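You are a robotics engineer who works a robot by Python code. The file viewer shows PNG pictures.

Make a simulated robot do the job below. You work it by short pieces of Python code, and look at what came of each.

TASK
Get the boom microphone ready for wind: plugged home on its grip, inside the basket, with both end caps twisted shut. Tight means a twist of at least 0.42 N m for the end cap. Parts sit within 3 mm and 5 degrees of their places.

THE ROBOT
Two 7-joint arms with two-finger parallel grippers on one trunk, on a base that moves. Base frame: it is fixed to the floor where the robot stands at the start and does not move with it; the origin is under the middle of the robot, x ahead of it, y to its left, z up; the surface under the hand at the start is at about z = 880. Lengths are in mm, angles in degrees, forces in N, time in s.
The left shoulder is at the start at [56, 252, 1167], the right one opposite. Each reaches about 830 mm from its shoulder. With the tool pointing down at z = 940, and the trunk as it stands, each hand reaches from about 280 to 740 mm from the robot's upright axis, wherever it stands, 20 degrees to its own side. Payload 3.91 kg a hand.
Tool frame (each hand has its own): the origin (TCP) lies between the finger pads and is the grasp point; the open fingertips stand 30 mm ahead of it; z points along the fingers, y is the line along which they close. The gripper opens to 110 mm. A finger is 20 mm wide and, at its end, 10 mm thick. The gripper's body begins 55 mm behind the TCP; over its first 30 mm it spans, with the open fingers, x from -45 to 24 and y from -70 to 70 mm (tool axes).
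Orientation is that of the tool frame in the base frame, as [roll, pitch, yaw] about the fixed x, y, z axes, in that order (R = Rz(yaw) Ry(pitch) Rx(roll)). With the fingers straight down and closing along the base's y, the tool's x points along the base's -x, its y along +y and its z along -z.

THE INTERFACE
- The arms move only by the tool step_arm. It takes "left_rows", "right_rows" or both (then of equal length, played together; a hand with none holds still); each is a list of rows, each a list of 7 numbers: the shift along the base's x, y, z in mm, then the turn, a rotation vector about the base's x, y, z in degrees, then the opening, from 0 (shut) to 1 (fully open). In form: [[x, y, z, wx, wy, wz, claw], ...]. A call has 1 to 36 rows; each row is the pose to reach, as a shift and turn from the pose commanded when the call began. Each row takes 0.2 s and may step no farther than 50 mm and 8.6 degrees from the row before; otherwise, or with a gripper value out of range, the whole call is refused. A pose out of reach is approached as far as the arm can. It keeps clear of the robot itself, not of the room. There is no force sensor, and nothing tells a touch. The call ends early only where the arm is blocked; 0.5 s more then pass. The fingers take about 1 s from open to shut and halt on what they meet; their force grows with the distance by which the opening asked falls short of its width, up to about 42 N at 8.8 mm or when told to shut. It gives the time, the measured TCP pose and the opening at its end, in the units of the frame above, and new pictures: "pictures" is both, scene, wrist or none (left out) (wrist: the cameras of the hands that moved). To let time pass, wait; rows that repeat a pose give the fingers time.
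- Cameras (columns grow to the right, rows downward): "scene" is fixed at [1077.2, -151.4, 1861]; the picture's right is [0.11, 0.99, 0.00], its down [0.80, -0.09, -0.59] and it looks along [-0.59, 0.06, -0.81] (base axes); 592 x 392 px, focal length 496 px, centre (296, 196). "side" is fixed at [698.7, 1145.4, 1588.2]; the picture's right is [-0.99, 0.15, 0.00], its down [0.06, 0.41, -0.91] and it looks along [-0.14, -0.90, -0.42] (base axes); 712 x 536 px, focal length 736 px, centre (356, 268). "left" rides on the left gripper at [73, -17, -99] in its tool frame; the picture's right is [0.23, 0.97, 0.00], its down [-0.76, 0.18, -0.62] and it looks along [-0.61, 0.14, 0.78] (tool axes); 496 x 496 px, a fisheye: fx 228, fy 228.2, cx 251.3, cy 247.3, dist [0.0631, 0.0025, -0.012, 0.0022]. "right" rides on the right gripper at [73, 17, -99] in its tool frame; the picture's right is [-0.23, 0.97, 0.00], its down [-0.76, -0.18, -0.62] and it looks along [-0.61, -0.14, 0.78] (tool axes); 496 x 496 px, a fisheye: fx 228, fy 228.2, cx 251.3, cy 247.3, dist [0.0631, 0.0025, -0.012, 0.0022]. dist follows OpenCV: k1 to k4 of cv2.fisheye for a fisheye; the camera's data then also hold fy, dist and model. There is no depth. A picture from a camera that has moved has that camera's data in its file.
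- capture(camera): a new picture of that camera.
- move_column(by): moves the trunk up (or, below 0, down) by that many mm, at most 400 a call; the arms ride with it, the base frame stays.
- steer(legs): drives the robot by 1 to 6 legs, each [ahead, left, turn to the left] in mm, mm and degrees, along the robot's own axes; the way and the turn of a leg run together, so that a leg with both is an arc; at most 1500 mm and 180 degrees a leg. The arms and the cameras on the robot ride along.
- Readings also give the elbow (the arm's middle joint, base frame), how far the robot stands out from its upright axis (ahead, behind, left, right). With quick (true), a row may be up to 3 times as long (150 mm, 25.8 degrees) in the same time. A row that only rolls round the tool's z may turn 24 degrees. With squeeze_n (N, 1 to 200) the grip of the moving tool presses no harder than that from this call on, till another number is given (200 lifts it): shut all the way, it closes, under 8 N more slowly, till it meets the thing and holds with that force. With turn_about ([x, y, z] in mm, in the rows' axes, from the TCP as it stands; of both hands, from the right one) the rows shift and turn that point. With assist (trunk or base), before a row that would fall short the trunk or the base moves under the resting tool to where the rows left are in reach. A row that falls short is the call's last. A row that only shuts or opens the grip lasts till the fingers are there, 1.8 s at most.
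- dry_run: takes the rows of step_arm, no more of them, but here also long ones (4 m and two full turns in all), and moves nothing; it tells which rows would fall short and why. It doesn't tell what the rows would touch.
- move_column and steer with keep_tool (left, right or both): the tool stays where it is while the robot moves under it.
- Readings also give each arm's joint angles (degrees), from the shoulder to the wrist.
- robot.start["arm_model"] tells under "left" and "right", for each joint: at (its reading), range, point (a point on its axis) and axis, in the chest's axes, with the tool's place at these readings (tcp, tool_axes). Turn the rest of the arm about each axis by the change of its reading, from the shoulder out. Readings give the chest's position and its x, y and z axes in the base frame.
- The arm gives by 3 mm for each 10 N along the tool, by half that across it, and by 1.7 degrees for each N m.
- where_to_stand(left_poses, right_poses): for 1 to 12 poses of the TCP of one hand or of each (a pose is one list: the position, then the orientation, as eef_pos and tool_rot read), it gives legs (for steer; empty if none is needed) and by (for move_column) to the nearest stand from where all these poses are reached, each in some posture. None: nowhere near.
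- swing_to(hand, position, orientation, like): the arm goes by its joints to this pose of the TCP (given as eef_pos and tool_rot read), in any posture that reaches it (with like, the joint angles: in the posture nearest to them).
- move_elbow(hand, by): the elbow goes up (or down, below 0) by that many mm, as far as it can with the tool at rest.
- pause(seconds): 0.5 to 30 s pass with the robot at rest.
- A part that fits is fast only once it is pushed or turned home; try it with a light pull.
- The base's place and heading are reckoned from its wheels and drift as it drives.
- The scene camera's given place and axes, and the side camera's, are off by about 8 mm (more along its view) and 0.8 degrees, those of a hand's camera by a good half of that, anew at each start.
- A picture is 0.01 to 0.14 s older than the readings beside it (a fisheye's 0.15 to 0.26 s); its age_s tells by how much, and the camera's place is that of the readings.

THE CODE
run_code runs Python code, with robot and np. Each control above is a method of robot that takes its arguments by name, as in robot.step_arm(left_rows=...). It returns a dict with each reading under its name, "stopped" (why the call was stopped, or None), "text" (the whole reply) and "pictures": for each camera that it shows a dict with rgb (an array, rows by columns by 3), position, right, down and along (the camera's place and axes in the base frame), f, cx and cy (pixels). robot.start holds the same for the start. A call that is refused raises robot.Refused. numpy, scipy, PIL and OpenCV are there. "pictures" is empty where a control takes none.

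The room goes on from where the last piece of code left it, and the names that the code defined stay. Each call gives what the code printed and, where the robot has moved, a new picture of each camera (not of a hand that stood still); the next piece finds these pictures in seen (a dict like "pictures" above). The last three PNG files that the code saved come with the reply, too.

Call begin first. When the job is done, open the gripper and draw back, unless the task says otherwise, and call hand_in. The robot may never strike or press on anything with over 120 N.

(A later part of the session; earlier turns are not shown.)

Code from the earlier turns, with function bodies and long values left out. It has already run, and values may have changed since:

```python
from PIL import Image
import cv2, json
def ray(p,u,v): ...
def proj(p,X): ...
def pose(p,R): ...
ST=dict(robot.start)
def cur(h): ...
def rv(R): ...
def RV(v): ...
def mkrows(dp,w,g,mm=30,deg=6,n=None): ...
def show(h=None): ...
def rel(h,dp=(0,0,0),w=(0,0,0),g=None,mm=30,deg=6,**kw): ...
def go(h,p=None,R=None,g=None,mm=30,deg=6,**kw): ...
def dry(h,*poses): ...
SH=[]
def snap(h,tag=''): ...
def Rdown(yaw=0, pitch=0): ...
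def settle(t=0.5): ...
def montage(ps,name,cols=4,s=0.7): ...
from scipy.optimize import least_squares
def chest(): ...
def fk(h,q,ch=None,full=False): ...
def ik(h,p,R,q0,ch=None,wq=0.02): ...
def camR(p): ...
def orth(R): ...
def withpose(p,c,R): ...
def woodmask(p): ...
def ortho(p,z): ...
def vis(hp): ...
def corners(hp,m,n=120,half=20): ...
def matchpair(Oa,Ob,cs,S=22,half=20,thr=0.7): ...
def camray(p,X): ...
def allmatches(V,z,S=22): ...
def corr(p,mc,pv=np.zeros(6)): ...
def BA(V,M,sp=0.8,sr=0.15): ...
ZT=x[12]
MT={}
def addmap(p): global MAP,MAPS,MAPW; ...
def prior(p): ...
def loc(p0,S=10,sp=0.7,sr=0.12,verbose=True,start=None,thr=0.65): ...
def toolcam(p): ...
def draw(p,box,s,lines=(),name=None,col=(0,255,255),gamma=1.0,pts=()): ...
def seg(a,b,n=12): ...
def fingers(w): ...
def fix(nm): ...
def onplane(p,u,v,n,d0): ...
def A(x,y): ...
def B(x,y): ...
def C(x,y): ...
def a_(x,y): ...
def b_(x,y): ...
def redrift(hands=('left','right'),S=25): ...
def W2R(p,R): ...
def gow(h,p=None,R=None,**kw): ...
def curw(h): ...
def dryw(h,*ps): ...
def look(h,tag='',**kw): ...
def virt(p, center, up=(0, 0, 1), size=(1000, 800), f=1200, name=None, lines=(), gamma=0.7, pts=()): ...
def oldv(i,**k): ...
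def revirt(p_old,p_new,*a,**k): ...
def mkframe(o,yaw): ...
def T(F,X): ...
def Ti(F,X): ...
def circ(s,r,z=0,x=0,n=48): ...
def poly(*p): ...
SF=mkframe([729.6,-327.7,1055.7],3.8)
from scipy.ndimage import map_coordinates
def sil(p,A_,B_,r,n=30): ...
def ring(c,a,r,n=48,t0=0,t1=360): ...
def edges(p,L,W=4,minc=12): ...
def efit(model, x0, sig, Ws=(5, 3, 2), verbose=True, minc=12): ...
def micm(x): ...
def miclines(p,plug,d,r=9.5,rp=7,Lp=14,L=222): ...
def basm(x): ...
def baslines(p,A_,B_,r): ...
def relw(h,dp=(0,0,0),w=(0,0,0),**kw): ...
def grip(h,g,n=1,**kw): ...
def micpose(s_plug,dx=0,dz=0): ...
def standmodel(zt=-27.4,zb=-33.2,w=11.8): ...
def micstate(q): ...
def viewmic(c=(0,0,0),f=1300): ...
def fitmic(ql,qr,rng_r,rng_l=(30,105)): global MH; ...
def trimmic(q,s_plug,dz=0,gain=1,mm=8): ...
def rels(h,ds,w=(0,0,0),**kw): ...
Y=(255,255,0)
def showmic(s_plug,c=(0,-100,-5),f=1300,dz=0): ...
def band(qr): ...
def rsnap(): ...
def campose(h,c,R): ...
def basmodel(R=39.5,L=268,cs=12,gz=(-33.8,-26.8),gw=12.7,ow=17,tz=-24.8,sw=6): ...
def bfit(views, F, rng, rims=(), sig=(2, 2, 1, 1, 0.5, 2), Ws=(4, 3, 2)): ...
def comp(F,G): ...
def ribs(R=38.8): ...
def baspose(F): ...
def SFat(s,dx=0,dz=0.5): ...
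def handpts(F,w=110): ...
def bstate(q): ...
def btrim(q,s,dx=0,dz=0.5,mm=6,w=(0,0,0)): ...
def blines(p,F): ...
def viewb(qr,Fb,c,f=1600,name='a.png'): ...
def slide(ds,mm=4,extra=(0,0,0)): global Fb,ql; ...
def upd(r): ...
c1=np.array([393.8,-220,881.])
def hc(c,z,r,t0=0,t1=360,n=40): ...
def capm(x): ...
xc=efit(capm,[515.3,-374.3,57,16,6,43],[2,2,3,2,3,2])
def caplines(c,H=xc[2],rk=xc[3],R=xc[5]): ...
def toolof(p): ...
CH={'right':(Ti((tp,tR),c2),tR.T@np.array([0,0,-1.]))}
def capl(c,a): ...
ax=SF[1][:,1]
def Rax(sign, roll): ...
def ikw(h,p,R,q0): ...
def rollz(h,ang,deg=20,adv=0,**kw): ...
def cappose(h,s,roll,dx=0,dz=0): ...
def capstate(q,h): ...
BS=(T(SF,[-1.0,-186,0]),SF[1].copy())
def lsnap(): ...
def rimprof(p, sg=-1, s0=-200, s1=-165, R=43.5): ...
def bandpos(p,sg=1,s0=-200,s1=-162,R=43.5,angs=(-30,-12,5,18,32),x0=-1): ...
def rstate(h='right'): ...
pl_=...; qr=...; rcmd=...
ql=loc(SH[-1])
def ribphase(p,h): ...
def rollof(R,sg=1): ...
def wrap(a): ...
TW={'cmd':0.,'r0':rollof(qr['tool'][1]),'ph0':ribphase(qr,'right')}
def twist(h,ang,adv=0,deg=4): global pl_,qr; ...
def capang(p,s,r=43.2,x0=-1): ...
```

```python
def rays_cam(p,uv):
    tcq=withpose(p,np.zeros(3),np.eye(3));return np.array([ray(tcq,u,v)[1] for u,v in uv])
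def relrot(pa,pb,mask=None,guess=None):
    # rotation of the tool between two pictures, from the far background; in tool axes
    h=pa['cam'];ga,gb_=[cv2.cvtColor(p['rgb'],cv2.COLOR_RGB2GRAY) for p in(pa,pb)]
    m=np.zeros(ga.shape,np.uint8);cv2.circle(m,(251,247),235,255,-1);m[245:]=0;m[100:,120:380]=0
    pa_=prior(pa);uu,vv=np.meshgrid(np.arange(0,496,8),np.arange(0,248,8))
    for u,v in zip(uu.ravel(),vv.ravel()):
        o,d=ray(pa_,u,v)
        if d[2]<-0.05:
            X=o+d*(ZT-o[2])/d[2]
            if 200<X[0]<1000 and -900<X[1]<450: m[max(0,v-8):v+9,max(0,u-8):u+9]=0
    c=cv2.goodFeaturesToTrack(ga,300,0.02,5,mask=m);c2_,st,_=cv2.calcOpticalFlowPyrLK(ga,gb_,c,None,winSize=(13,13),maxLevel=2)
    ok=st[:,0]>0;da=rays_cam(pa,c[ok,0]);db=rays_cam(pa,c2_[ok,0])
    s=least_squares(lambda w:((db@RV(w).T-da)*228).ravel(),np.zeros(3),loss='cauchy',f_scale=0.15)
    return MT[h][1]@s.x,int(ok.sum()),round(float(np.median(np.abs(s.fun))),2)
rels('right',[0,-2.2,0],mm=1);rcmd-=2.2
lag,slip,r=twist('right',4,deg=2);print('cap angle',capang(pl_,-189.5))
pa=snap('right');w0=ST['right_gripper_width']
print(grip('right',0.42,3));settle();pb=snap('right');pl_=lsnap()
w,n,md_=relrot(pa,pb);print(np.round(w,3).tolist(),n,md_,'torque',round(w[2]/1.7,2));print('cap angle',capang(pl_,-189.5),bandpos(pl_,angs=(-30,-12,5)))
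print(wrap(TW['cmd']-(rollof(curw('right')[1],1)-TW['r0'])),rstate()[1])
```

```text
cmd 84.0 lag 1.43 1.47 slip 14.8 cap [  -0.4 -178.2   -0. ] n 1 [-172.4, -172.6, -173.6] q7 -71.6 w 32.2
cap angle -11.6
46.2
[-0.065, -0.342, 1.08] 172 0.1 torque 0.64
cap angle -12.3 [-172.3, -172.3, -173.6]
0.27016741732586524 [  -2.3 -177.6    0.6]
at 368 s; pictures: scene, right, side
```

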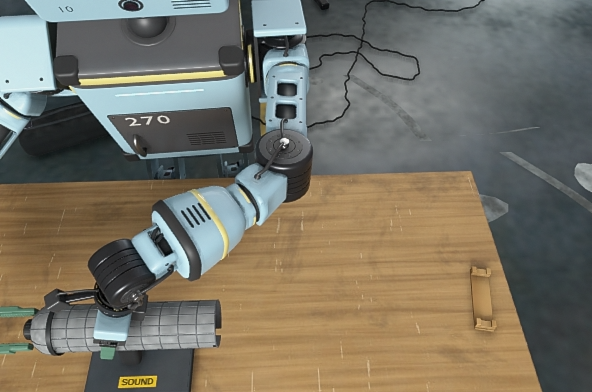

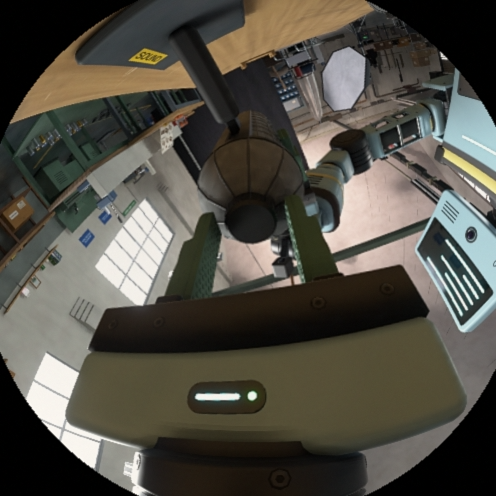

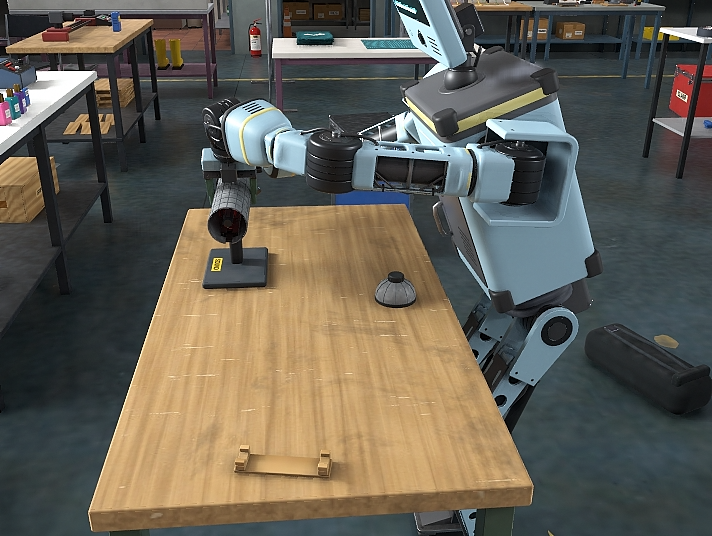

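```python
rels('right',[1.8,0,-0.4],mm=2)
print(grip('right',0.0,3));settle();print(rstate()[1],bandpos(lsnap(),angs=(-30,-12,5)))
rels('right',[0,-3.5,0],mm=1);settle();pl_=lsnap();print(rstate()[1],bandpos(pl_,angs=(-30,-12,5)),capang(pl_,-189.5))
rels('right',[0,3.3,0],mm=1)
print(grip('right',0.6,3));rels('right',[0,-45,0],mm=10);settle();pl_=lsnap();print(bandpos(pl_,angs=(-30,-12,5)),capang(pl_,-189.5))
ql=loc(SH[-1]);print(Ti(SF,ql['tool'][0]))
virt(pl_,T(SF,[0,-175,20]),up=(-1,0,0),size=(500,600),f=700,gamma=0.7,name='a.png');show()
```

```text
31.8
[  -0.8 -178.3    1.8] [-172.3, -172.3, -173.5]
[  -0.9 -178.4    1.8] [-172.4, -172.4, -173.5] -12.1
65.8
[-172.3, -172.1, -173.6] -12.0
loc 183 left n 90 d [ 0.5  1.7 -0.   0.1 -0.2 -0.1] med 0.06
[ -0.2 -88.5  13.4]
left [ 727.  -428.9 1070.2] [179.9 -19.9 -94.1] w 78.7 q [115.5   0.7 -86.7  57.2 104.1 -79.4 142.6] elb [ 540.9 -121.5 1219.8]
right [ 712.4 -638.1 1055.4] [ 88.1  78.1 174.2] w 65.8 q [ 66.5  46.3 -34.3  68.1 145.1 -81.5 -72.2] elb [ 390.4 -827.9 1039.2]
at 375 s; pictures: scene, right, side, a.png
```

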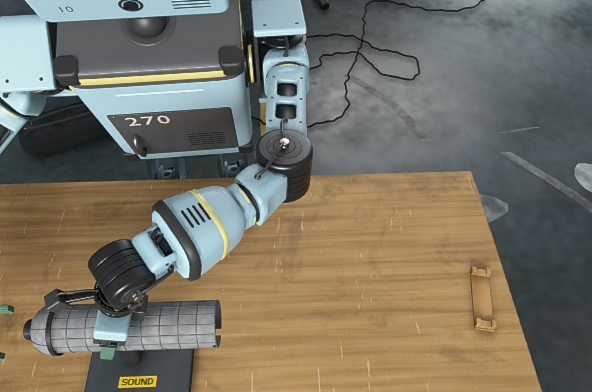

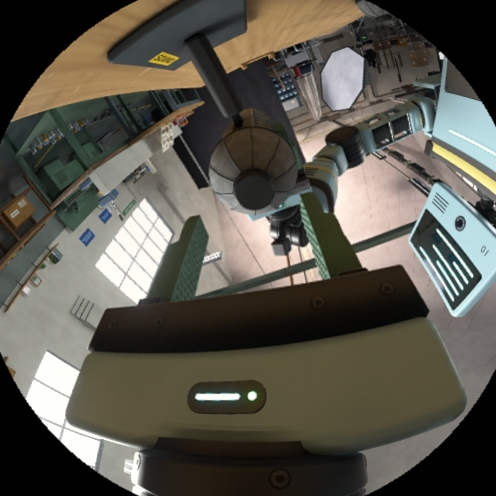

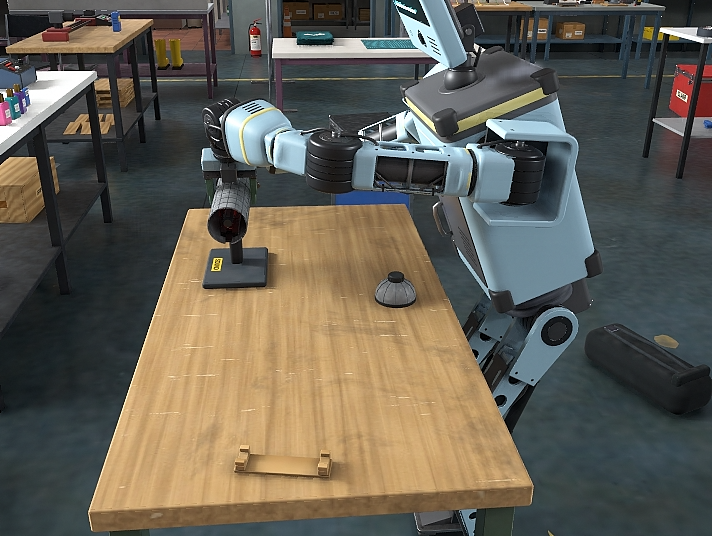

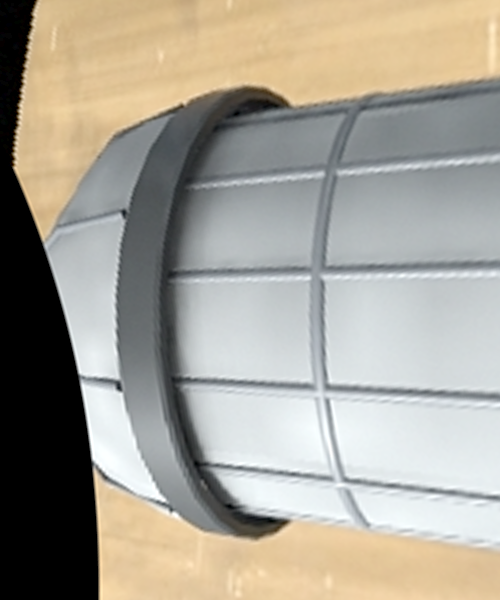

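```python
rels('left',[0,1.2,0],mm=1)
print(grip('left',1.0,3));rels('left',[0,0,95],mm=15)
ql=look('left','rear')
virt(ql,T(SF,[0,-170,0]),up=(-1,0,0),size=(1400,700),f=1300,lines=blines(ql,BS)[:2]+blines(ql,BS)[-2:]+[(l,Y) for l in capl(T(SF,[-1,-177.6,0]),ax)],gamma=0.7,name='a.png');
gow('left',[650,-220,1180],Rdown(40,0),mm=35,deg=7)
rs=[([640,-690,1130],Rdown(80,60)),([600,-620,1170],Rdown(30,10))];t=dryw('right',*rs);print(t)
if 'every' in t:
    for a in rs: gow('right',*a,g=1.0,mm=30,deg=7)
for yaw in(-60,-90,0,60,90):
    print(yaw,dryw('left',([520,-200,1100],Rdown(yaw,0)),(c1+[0,0,130],Rdown(yaw,0)),(c1+[0,0,77],Rdown(yaw,0))))
show()
```

```text
109.9
loc 184 left n 122 d [ 0.   1.2  0.2  0.2 -0.3 -0.2] med 0.07
every row is in reach
-60 left hand would fall short: row 2, 3 (row 2: joint 4 at its end (1 is at the shoulder); short by 35.0 mm and 0.0 degrees; the last pose is in reach with the trunk moved by 50.0 mm; with assist the robot looks for a place from which the rows are in reach)
-90 left hand would fall short: row 2, 3 (row 2: joint 4 at its end (1 is at the shoulder); short by 38.0 mm and 0.0 degrees; the last pose is in reach with the trunk moved by 50.0 mm; with assist the robot looks for a place from which the rows are in reach)
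0 left hand would fall short: row 2, 3 (row 2: joint 4 at its end (1 is at the shoulder); short by 37.0 mm and 0.0 degrees; the last pose is in reach with the trunk moved by 50.0 mm; with assist the robot looks for a place from which the rows are in reach)
60 left hand would fall short: row 2, 3 (row 2: joint 4 at its end (1 is at the shoulder); short by 39.0 mm and 0.0 degrees; the last pose is in reach with the trunk moved by 50.0 mm; with assist the robot looks for a place from which the rows are in reach)
90 left hand would fall short: row 2, 3 (row 2: joint 1, 7 at its end (1 is at the shoulder); short by 56.0 mm and 0.0 degrees; the last pose is in reach with the trunk moved by 50.0 mm; with assist the robot looks for a place from which the rows are in reach)
left [ 654.8 -232.2 1180.5] [ 179.7   -0.2 -140.6] w 109.9 q [ 129.    26.4  -84.5   88.2  106.5 -103.9  104.6] elb [ 505.6   21.6 1287.8]
right [ 601.4 -629.6 1170.3] [ 180.    10.  -150.6] w 110.2 q [ 110.9   55.6  -59.3  112.1   97.3 -109.4   27.5] elb [ 411.5 -860.5 1207. ]
at 385 s; pictures: scene, right, left, side, a.png
```

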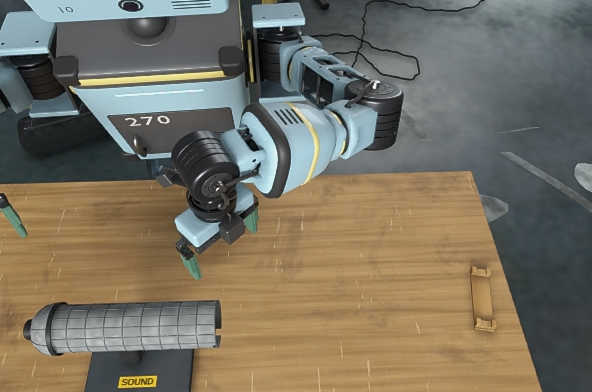

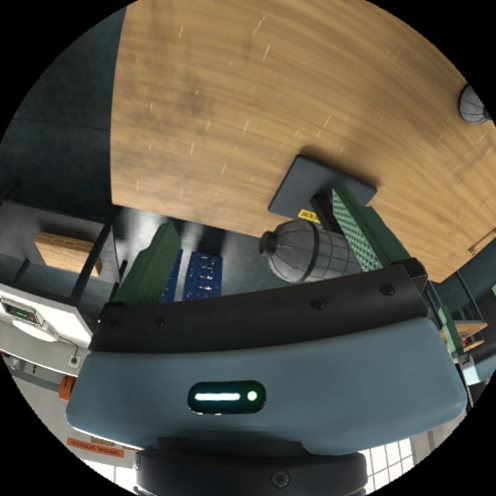

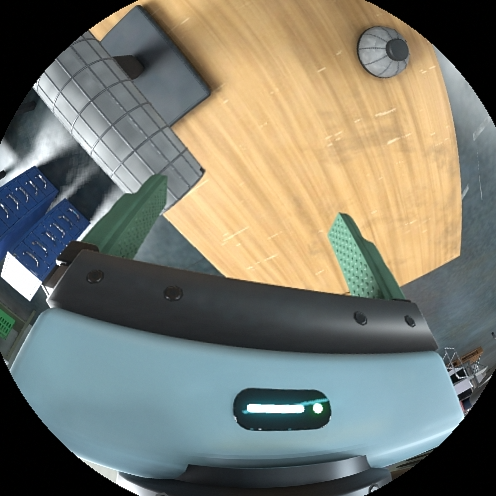

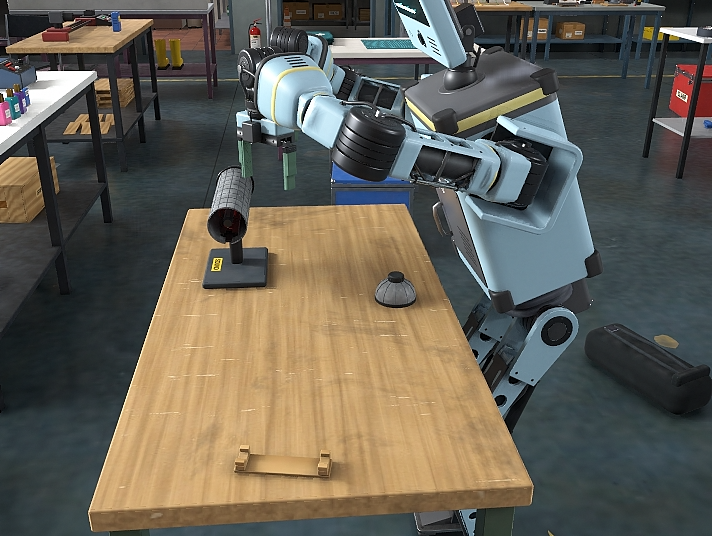

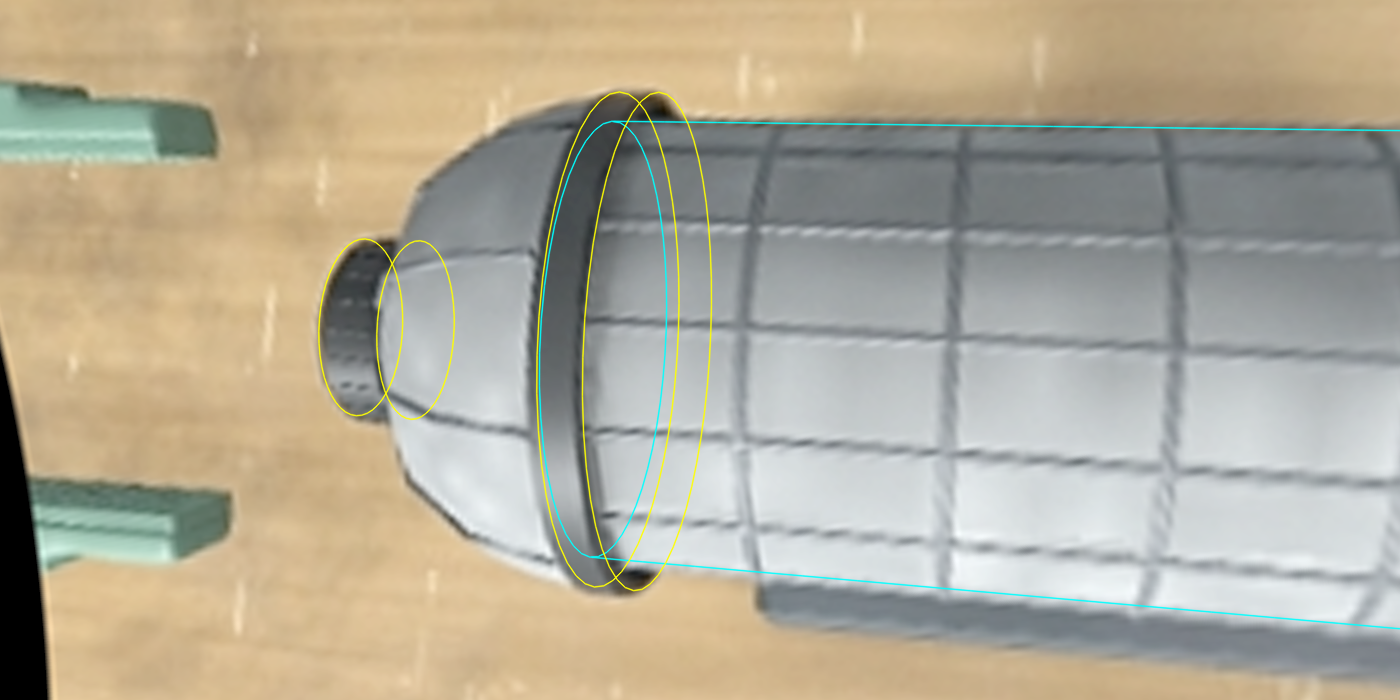

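```python
r=upd(robot.steer(legs=[[-140,30,0]]));print(ST['robot x, y, heading']);settle();redrift()
Rc=Rdown(-30,0)
vs=[([470,-230,1060],Rc),(c1+[0,0,120],Rc),(c1+[0,0,77],Rc)];t=dryw('left',*vs);print(t)
if 'every' in t:
    gow('left',*vs[0],mm=30,deg=7);qa=look('left','cap1');gow('left',*vs[1],g=0.55,mm=20);qb_=look('left','cap1')
    def capm(x):
        c=x[:2];return [(qa,hc(c,xc[2],xc[3])),(qa,hc(c,xc[4],xc[5])),(qb_,hc(c,xc[2],xc[3],-110,50)),(qb_,hc(c,4,43.5,90,210))]
    x1=efit(capm,c1[:2],[2,2]);c1=np.array([x1[0],x1[1],ZT])
    ims=[virt(p,c1+[0,0,25],up=(1,0,0),size=(700,700),f=1300,gamma=0.6,lines=caplines(c1,57,16.5,43.5))['im'] for p in(qa,qb_)]
    Image.fromarray(np.hstack(ims)).save('a.png');show()
```

```text
[19.5, -314.3, -0.8]
loc 185 left n 147 d [ 3.5 -0.1 -1.2 -0.1 -0.1  0.1] med 0.09
loc 186 right n 94 d [ 4.9  1.5 -2.1  0.1 -0.   0. ] med 0.07
DR [0.0, 0.0, 0.62] [-2.9  3.9  0. ] at stand [ 0.8 11.8  0. ]
every row is in reach
loc 187 left n 157 d [ 0.4 -1.4 -1.  -0.1 -0.   0. ] med 0.04
loc 188 left n 131 d [ 0.5  0.2 -0.3 -0.1  0.   0. ] med 0.04
efit [393.45, -220.14] n 159 med 0.25
left [ 396.2 -230.2 1000.3] [180.    0.  149.3] w 64.6 q [110.3  30.6 -89.5 121.1  89.9 -90.4  60.5] elb [ 373.7   76.6 1188.2]
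right [ 460.6 -598.5 1168.5] [ 179.9   10.1 -150.6] w 110.2 q [ 110.5   55.7  -59.3  112.3   97.3 -109.2   27.4] elb [ 264.  -829.2 1204.7]
at 393 s; pictures: scene, right, left, side, a.png
```

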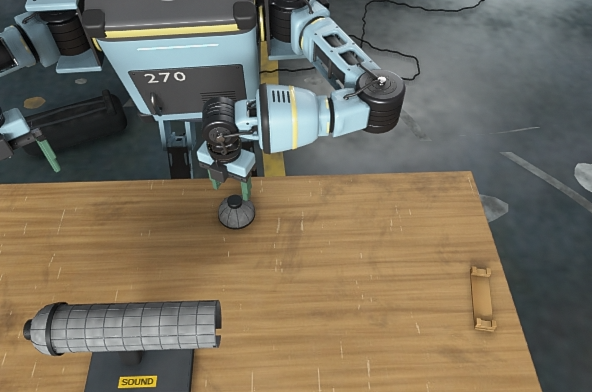

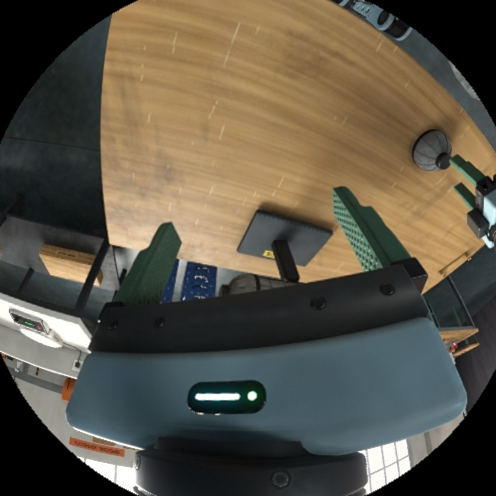

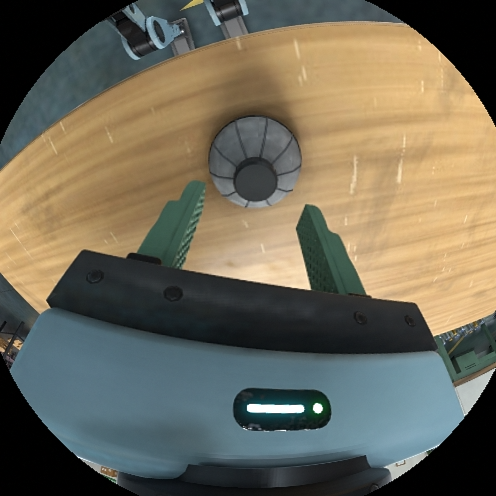

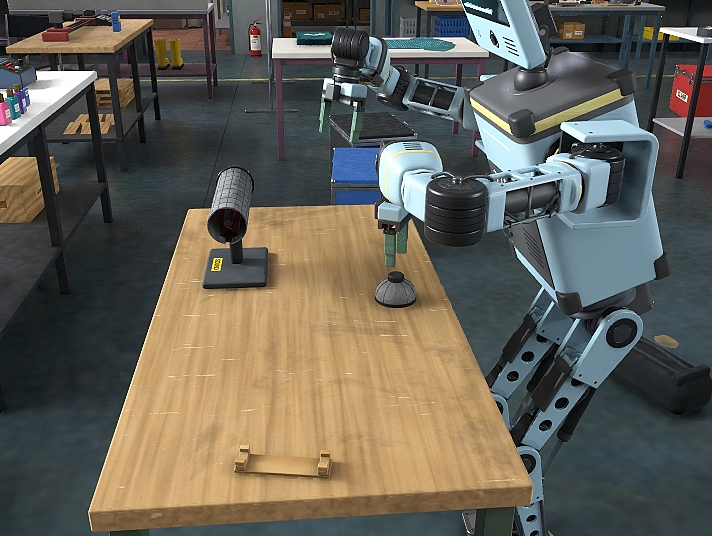

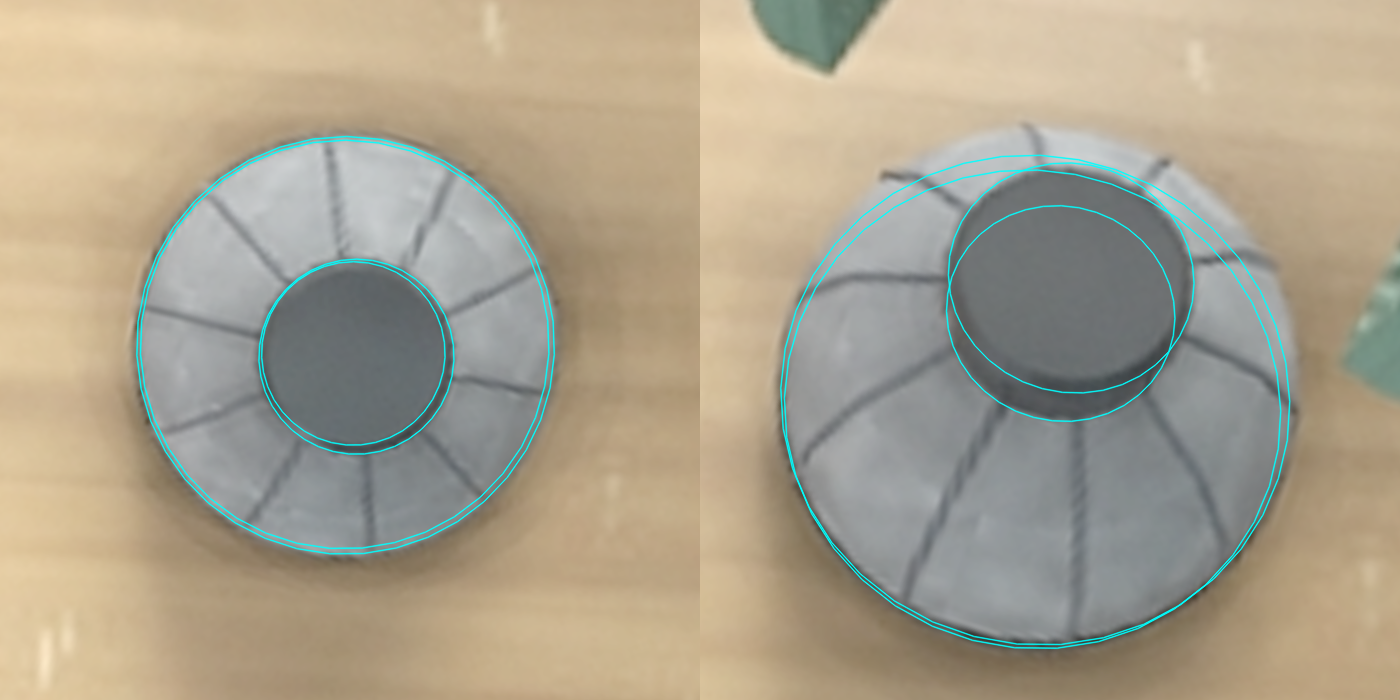

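```python
gc=c1+[0,0,77.0];tp,tR=qb_['tool']
relw('left',gc+[0,0,5]-tp,rv(Rc@tR.T),mm=10)
q=look('left','cap1');tp,tR=q['tool'];print(tp-gc,rv(tR@Rc.T))
relw('left',gc-tp,rv(Rc@tR.T),g=0.42,mm=3)
q=look('left','cap1');tp,tR=q['tool'];print(tp-gc,rv(tR@Rc.T))
if np.abs(tp-gc).max()>0.7:
    relw('left',(gc-tp)*0.8,mm=3);q=look('left','cap1');tp,tR=q['tool'];print(tp-gc,rv(tR@Rc.T))
print(grip('left',0.0,4,squeeze_n=200))
qg=look('left','cap1');tp,tR=qg['tool'];print(tp-gc,rv(tR@Rc.T),ST['left_gripper_width'])
CH['left']=(Ti((tp,tR),c1),tR.T@np.array([0,0,-1.]));print(CH['left'][0],np.round(CH['left'][1],4).tolist())
relw('left',[0,0,15],mm=5);relw('left',[30,0,110],mm=20)
q=look('left','cap1');print(ST['left_gripper_width']);show('left')
ims=[draw(toolcam(p),(170,110,330,270),4.3,capl(*CH['left']),gamma=0.8) for p in(qg,q)]
Image.fromarray(np.hstack(ims)).save('a.png')
```

```text
loc 189 left n 101 d [ 0.4 -0.  -0.2 -0.1  0.   0. ] med 0.05
[-0.8  0.5  6. ] [-0.1  0.1 -0.1]
loc 190 left n 86 d [ 1.  -1.1  0.1 -0.1  0.   0. ] med 0.04
[-0.1 -0.4 -0.4] [-0.1  0.1 -0.1]
32.3
loc 191 left n 104 d [ 1.  -1.1  0.3 -0.1  0.  -0. ] med 0.03
[-0.  -0.5 -0.3] [-0.1  0.1 -0.1] 32.3
[ 0.2  0.6 76.6] [-0.0004, 0.0018, 1.0]
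loc 192 left n 153 d [ 0.5 -0.9 -0.4 -0.1 -0.  -0. ] med 0.05
32.3
left [ 423.8 -228.8 1081.1] [180.    0.  149.3] w 32.3 q [117.9  29.5 -82.8 113.8  99.8 -97.2  55.4] elb [ 372.4   71.9 1229.3]
at 401 s; pictures: scene, left, side, a.png
```

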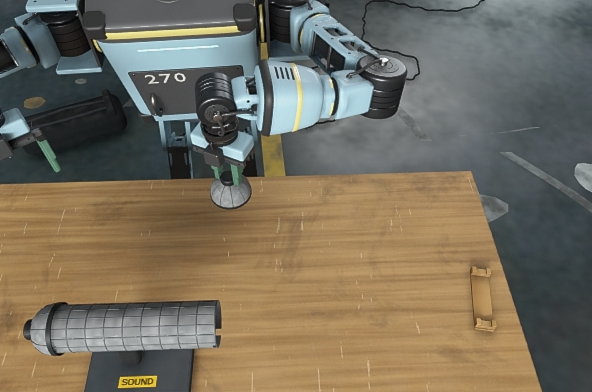

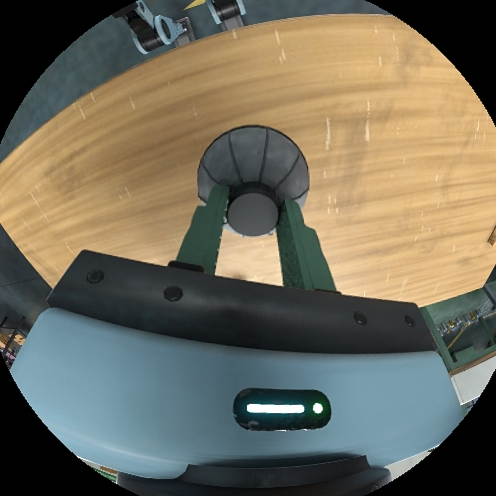

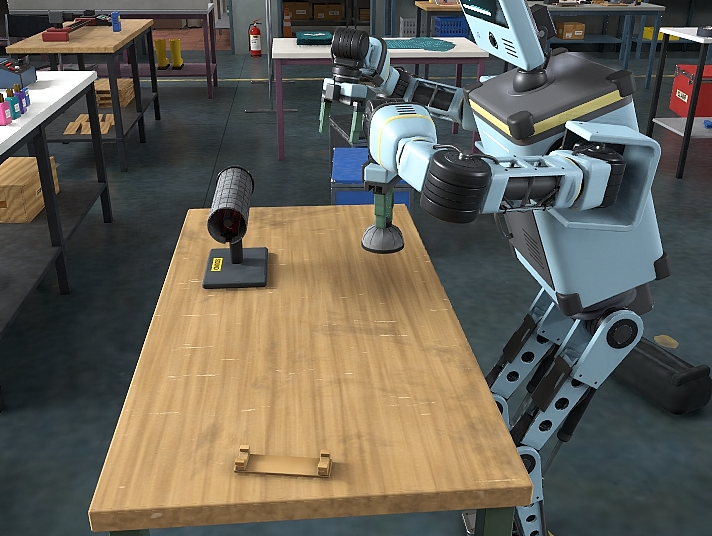

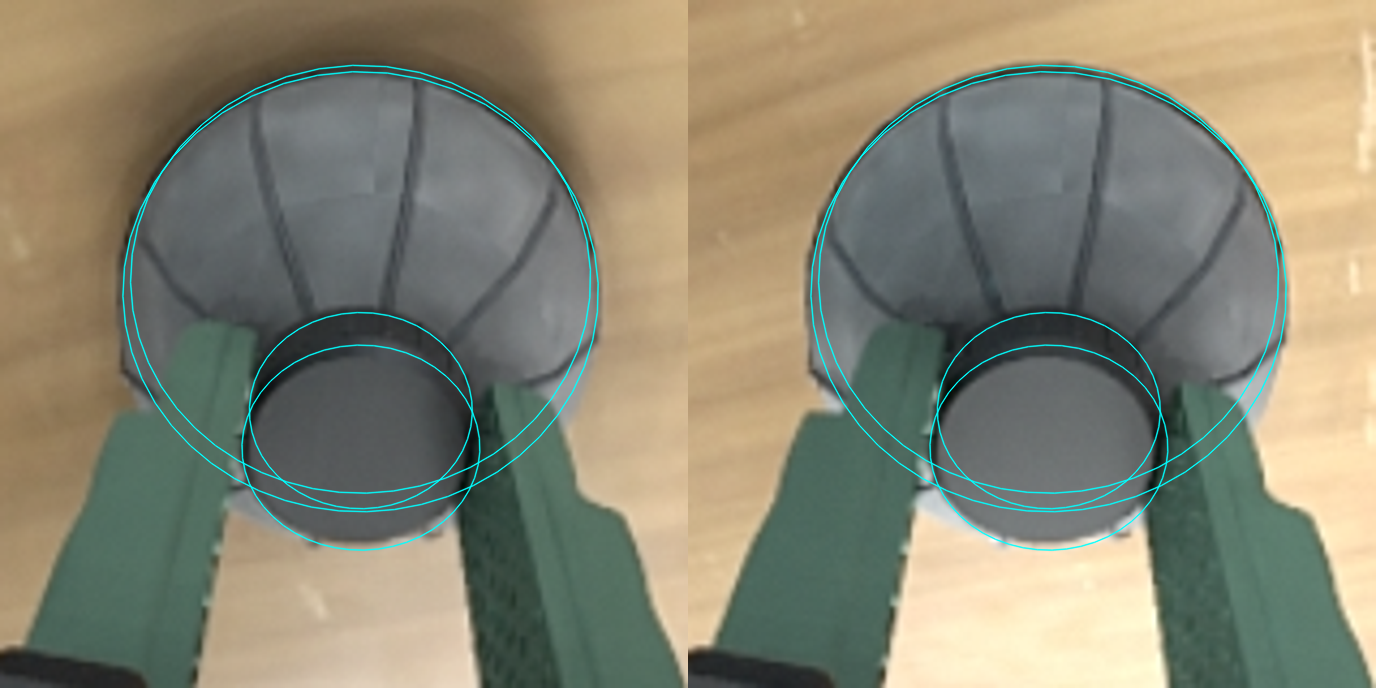

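```python
gow('left',[470,-90,1130],Rdown(20,0),mm=30,deg=6)
r=upd(robot.steer(legs=[[140,40,0]]));print(ST['robot x, y, heading']);settle();redrift();show()
ls=[([650,-40,1120],Rdown(60,-35)),cappose('left',150,-10),cappose('left',102,-10)]
print(dryw('left',*ls));print(dryw('left',ls[0],ls[1],cappose('left',75,-10),cappose('left',75,90)))
```

```text
[157.8, -275.0, -0.5]
loc 193 left n 169 d [-2.4 -3.4 -1.5  0.1 -0.1  0.1] med 0.06
loc 194 right n 96 d [-2.2 -0.4 -0.9  0.1 -0.1 -0.1] med 0.06
DR [0.0, 0.0, 0.61] [-5.2  2.1  0. ] at stand [-1.5  9.8  0. ]
left [ 611.8  -57.7 1130.8] [ 179.8    0.1 -160.6] w 32.3 q [ 123.3   46.6  -83.5  108.   103.2 -102.2   83.4] elb [ 458.2  197.6 1248.3]
right [ 599.4 -558.9 1168.4] [ 179.9   10.1 -150.5] w 110.2 q [ 110.4   55.8  -59.3  112.3   97.2 -109.1   27.3] elb [ 406.5 -786.9 1206.3]
every row is in reach
every row is in reach
at 405 s; pictures: scene, right, left, side
```

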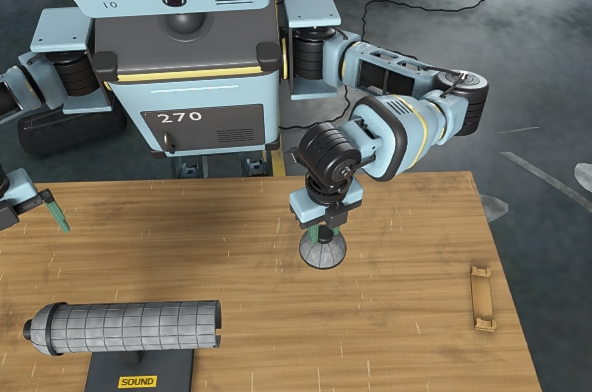

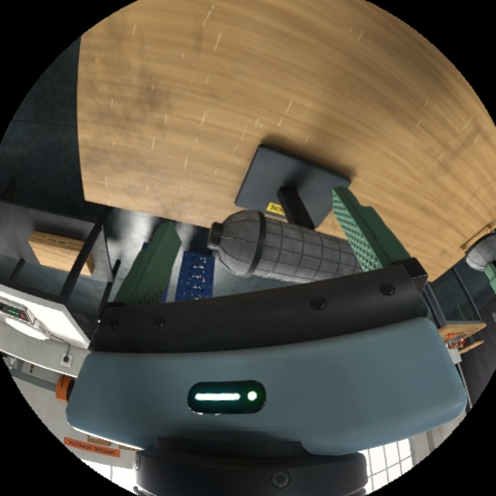

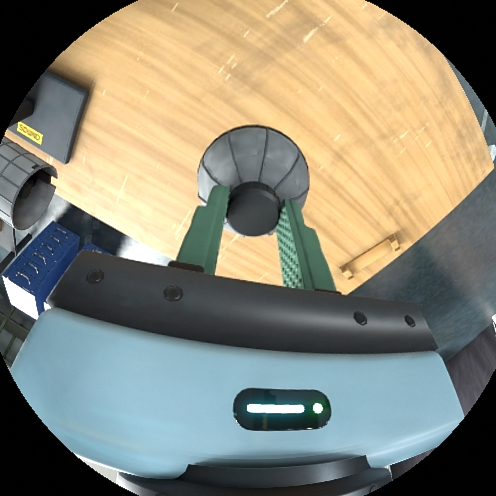

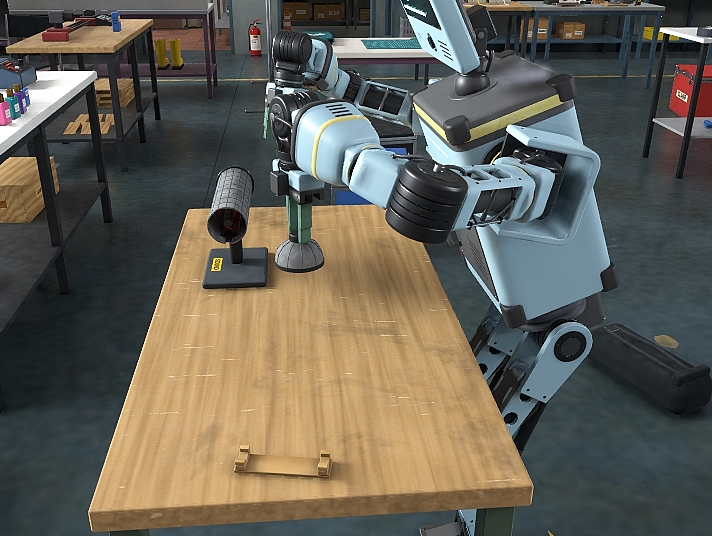

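```python
for a,mm in zip(ls,(25,20,10)): gow('left',*a,mm=mm,deg=6)
rs=[([590,-380,1130],Rdown(15,45)),([615,-270,1080],Rdown(6,58))]
t=dryw('right',*rs);print(t,Ti(SF,handpts(rs[1])).max(0))
if 'every' in t:
    for a in rs: gow('right',*a,mm=25,deg=6)
qr=look('right','front');ql=loc(snap('left','front'));show()
cc,ca=capstate(ql,'left');BS=(T(SF,[-0.5,-186,0]),SF[1].copy())
virt(qr,T(SF,[0,88,0]),size=(1400,700),f=1400,lines=blines(qr,BS)[:2]+blines(qr,BS)[-2:]+[(l,Y) for l in capl(cc,ca)],gamma=0.6,name='a.png');
s2=fix('scene');virt(s2,T(SF,[0,88,0]),up=(-1,0,0),size=(1400,700),f=5500,lines=blines(s2,BS)[:2]+blines(s2,BS)[-2:]+[(l,Y) for l in capl(cc,ca)],gamma=0.8,name='b.png');
```

```text
every row is in reach [-76.8 123.3 107.5]
loc 195 right n 32 d [-1.4 -0.9  0.2  0.1 -0.1 -0. ] med 0.23
loc 196 left n 7 d [ 0.3  0.2 -0.   0.  -0.   0. ] med 0.03
left [ 746.2 -158.5 1055.1] [ 92.  -80.1  -6.4] w 32.3 q [ 75.4  30.2 -46.   65.9 140.  -72.4 107.5] elb [ 468.4  126.6 1035.3]
right [ 616.8 -280.3 1080.6] [-179.8   58.2 -174.7] w 110.2 q [ 104.4   16.3  -86.9  126.4   27.6 -104.3   93.3] elb [ 524.8 -591.6 1158.4]
cap [ -0.8 102.8  -0.7] dir [-0.1, -0.3]
at 416 s; pictures: scene, right, left, side, a.png, b.png
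```

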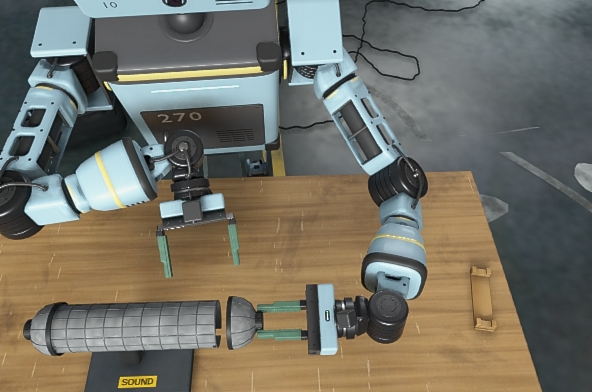

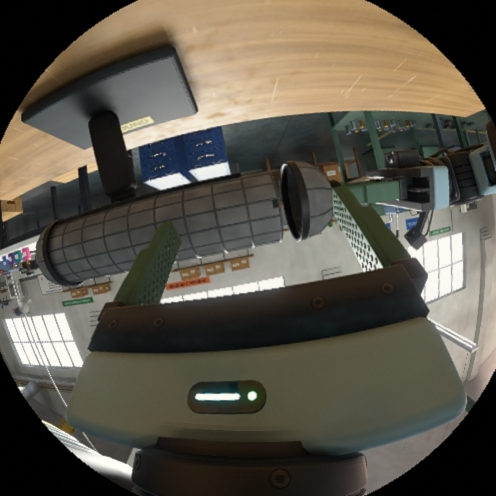

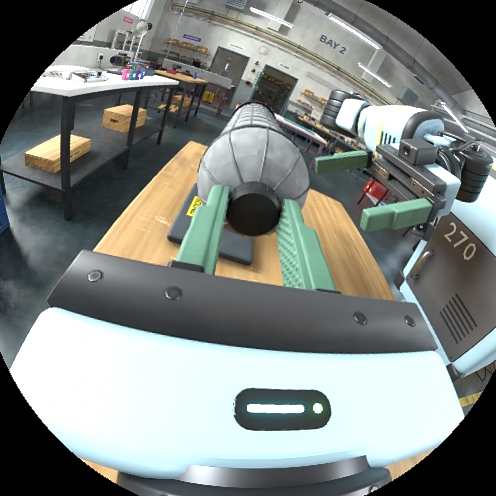

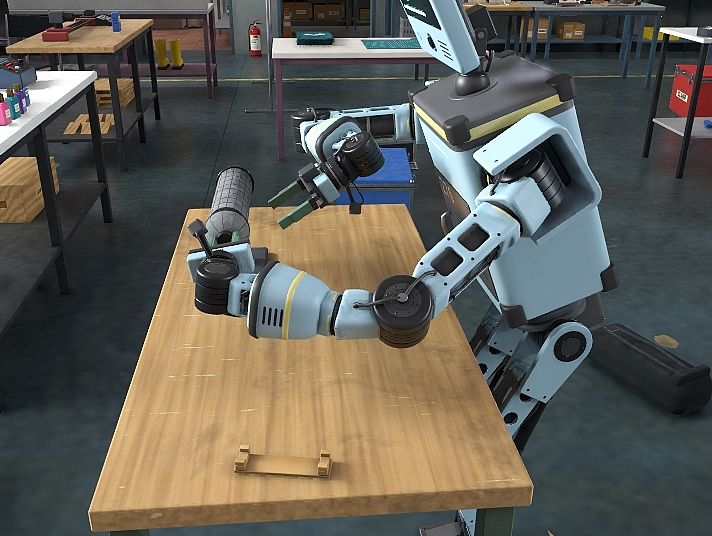

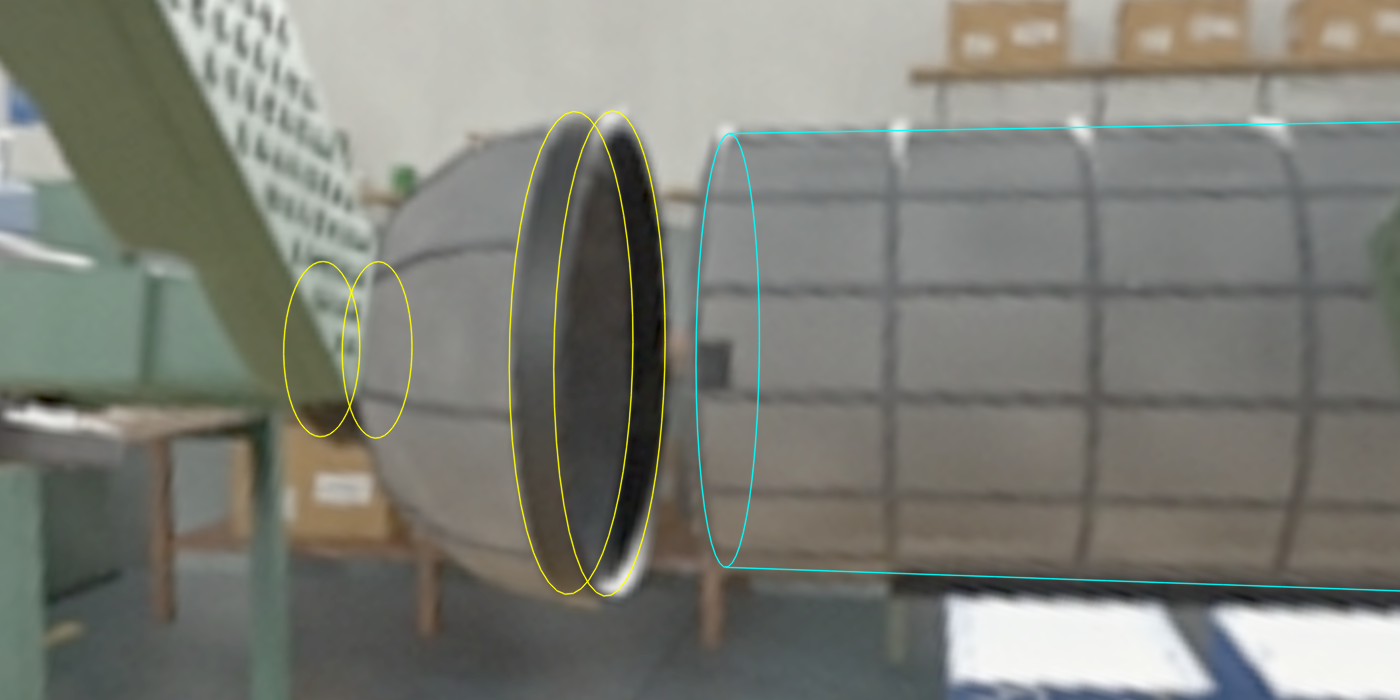

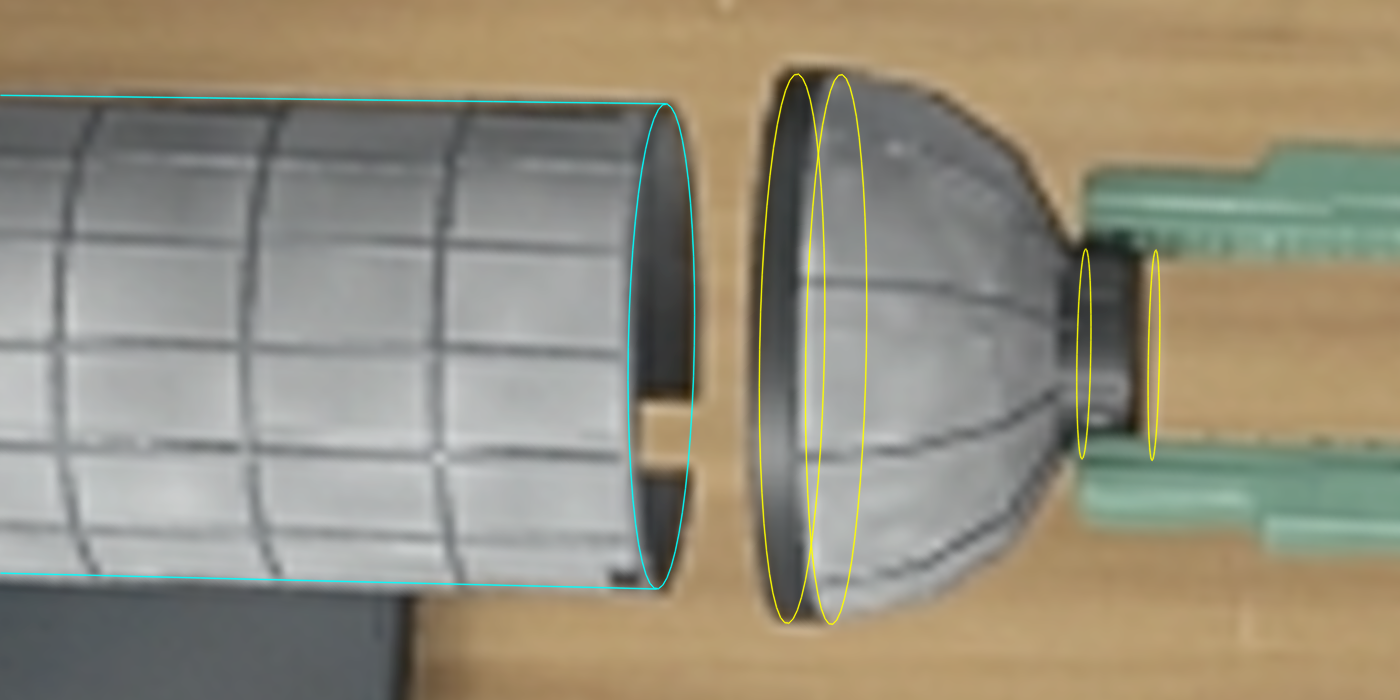

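```python
qR0=qr
def rsnap():
    p=snap('right');return withpose(p,qR0['position'],camR(qR0))
def side_band(p):
    # axial place of the band's dome-side edge and of a basket hoop, seen from the robot's side
    out=[]
    for s0,s1,R,kind in((68,118,43.5,0),(44,60,38.8,1)):
        s=np.arange(s0,s1,0.1);v=0
        for ang in(-25,-12,12,25):
            t=np.radians(ang);uv=proj(p,T(SF,np.stack([np.full(len(s),-R*np.cos(t)),s,np.full(len(s),R*np.sin(t))],1)))
            v=v+np.log(map_coordinates(p['rgb'].mean(2),[uv[:,1],uv[:,0]],order=1)+5)
        if kind==0:
            g=v[20:]-v[:-20];i=np.argmax(g);lo=max(0,i-10);w=np.maximum(g[lo:i+11]-0.5*g[i],0);out.append(round(float(w@s[lo+10:i+21]/w.sum()),1))
        else:
            w=np.maximum(np.median(v)-v-0.3*(np.median(v)-v.min()),0);out.append(round(float(w@s/w.sum()),1))
    return out
rels('left',[0,0,1.3],[-0.3,0,0.1])
lcmd=102.8;ims=[]
for ds in(12,7,3,3,2,2,1.5,1.5):
    r=rels('left',[0,-ds,0],mm=1.5);lcmd-=ds;settle()
    ql,cc=rstate('left');pr_=rsnap();print(round(lcmd,1),cc,ql['n'],side_band(pr_))
    ims.append(virt(pr_,T(SF,[0,85,0]),size=(460,560),f=1400,gamma=0.6)['im'])
    if cc[1]-lcmd>3 or r['stopped']: break
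Image.fromarray(np.hstack([ims[1],ims[-3],ims[-1]])).save('a.png');show('left')
```

```text
90.8 [-1.1 91.3  0.6] 6 [91.1, 52.7]
83.8 [-1.4 83.6  0.8] 6 [90.8, 52.8]
80.8 [-0.7 79.8  1. ] 6 [87.6, 52.8]
77.8 [-0.4 77.8  1. ] 7 [84.7, 53.4]
75.8 [-0.4 76.5  0.4] 7 [83.7, 52.3]
73.8 [-0.5 76.5  0.5] 6 [83.3, 51.8]
72.3 [-0.3 76.7  0.7] 5 [83.1, 51.7]
left [ 744.2 -185.1 1057.7] [ 89.  -80.1  -3.4] w 31.6 q [ 75.2  28.  -46.3  67.2 138.7 -69.5 108.5] elb [ 471.3  111.3 1032.4]
at 427 s; pictures: scene, left, side, a.png
```

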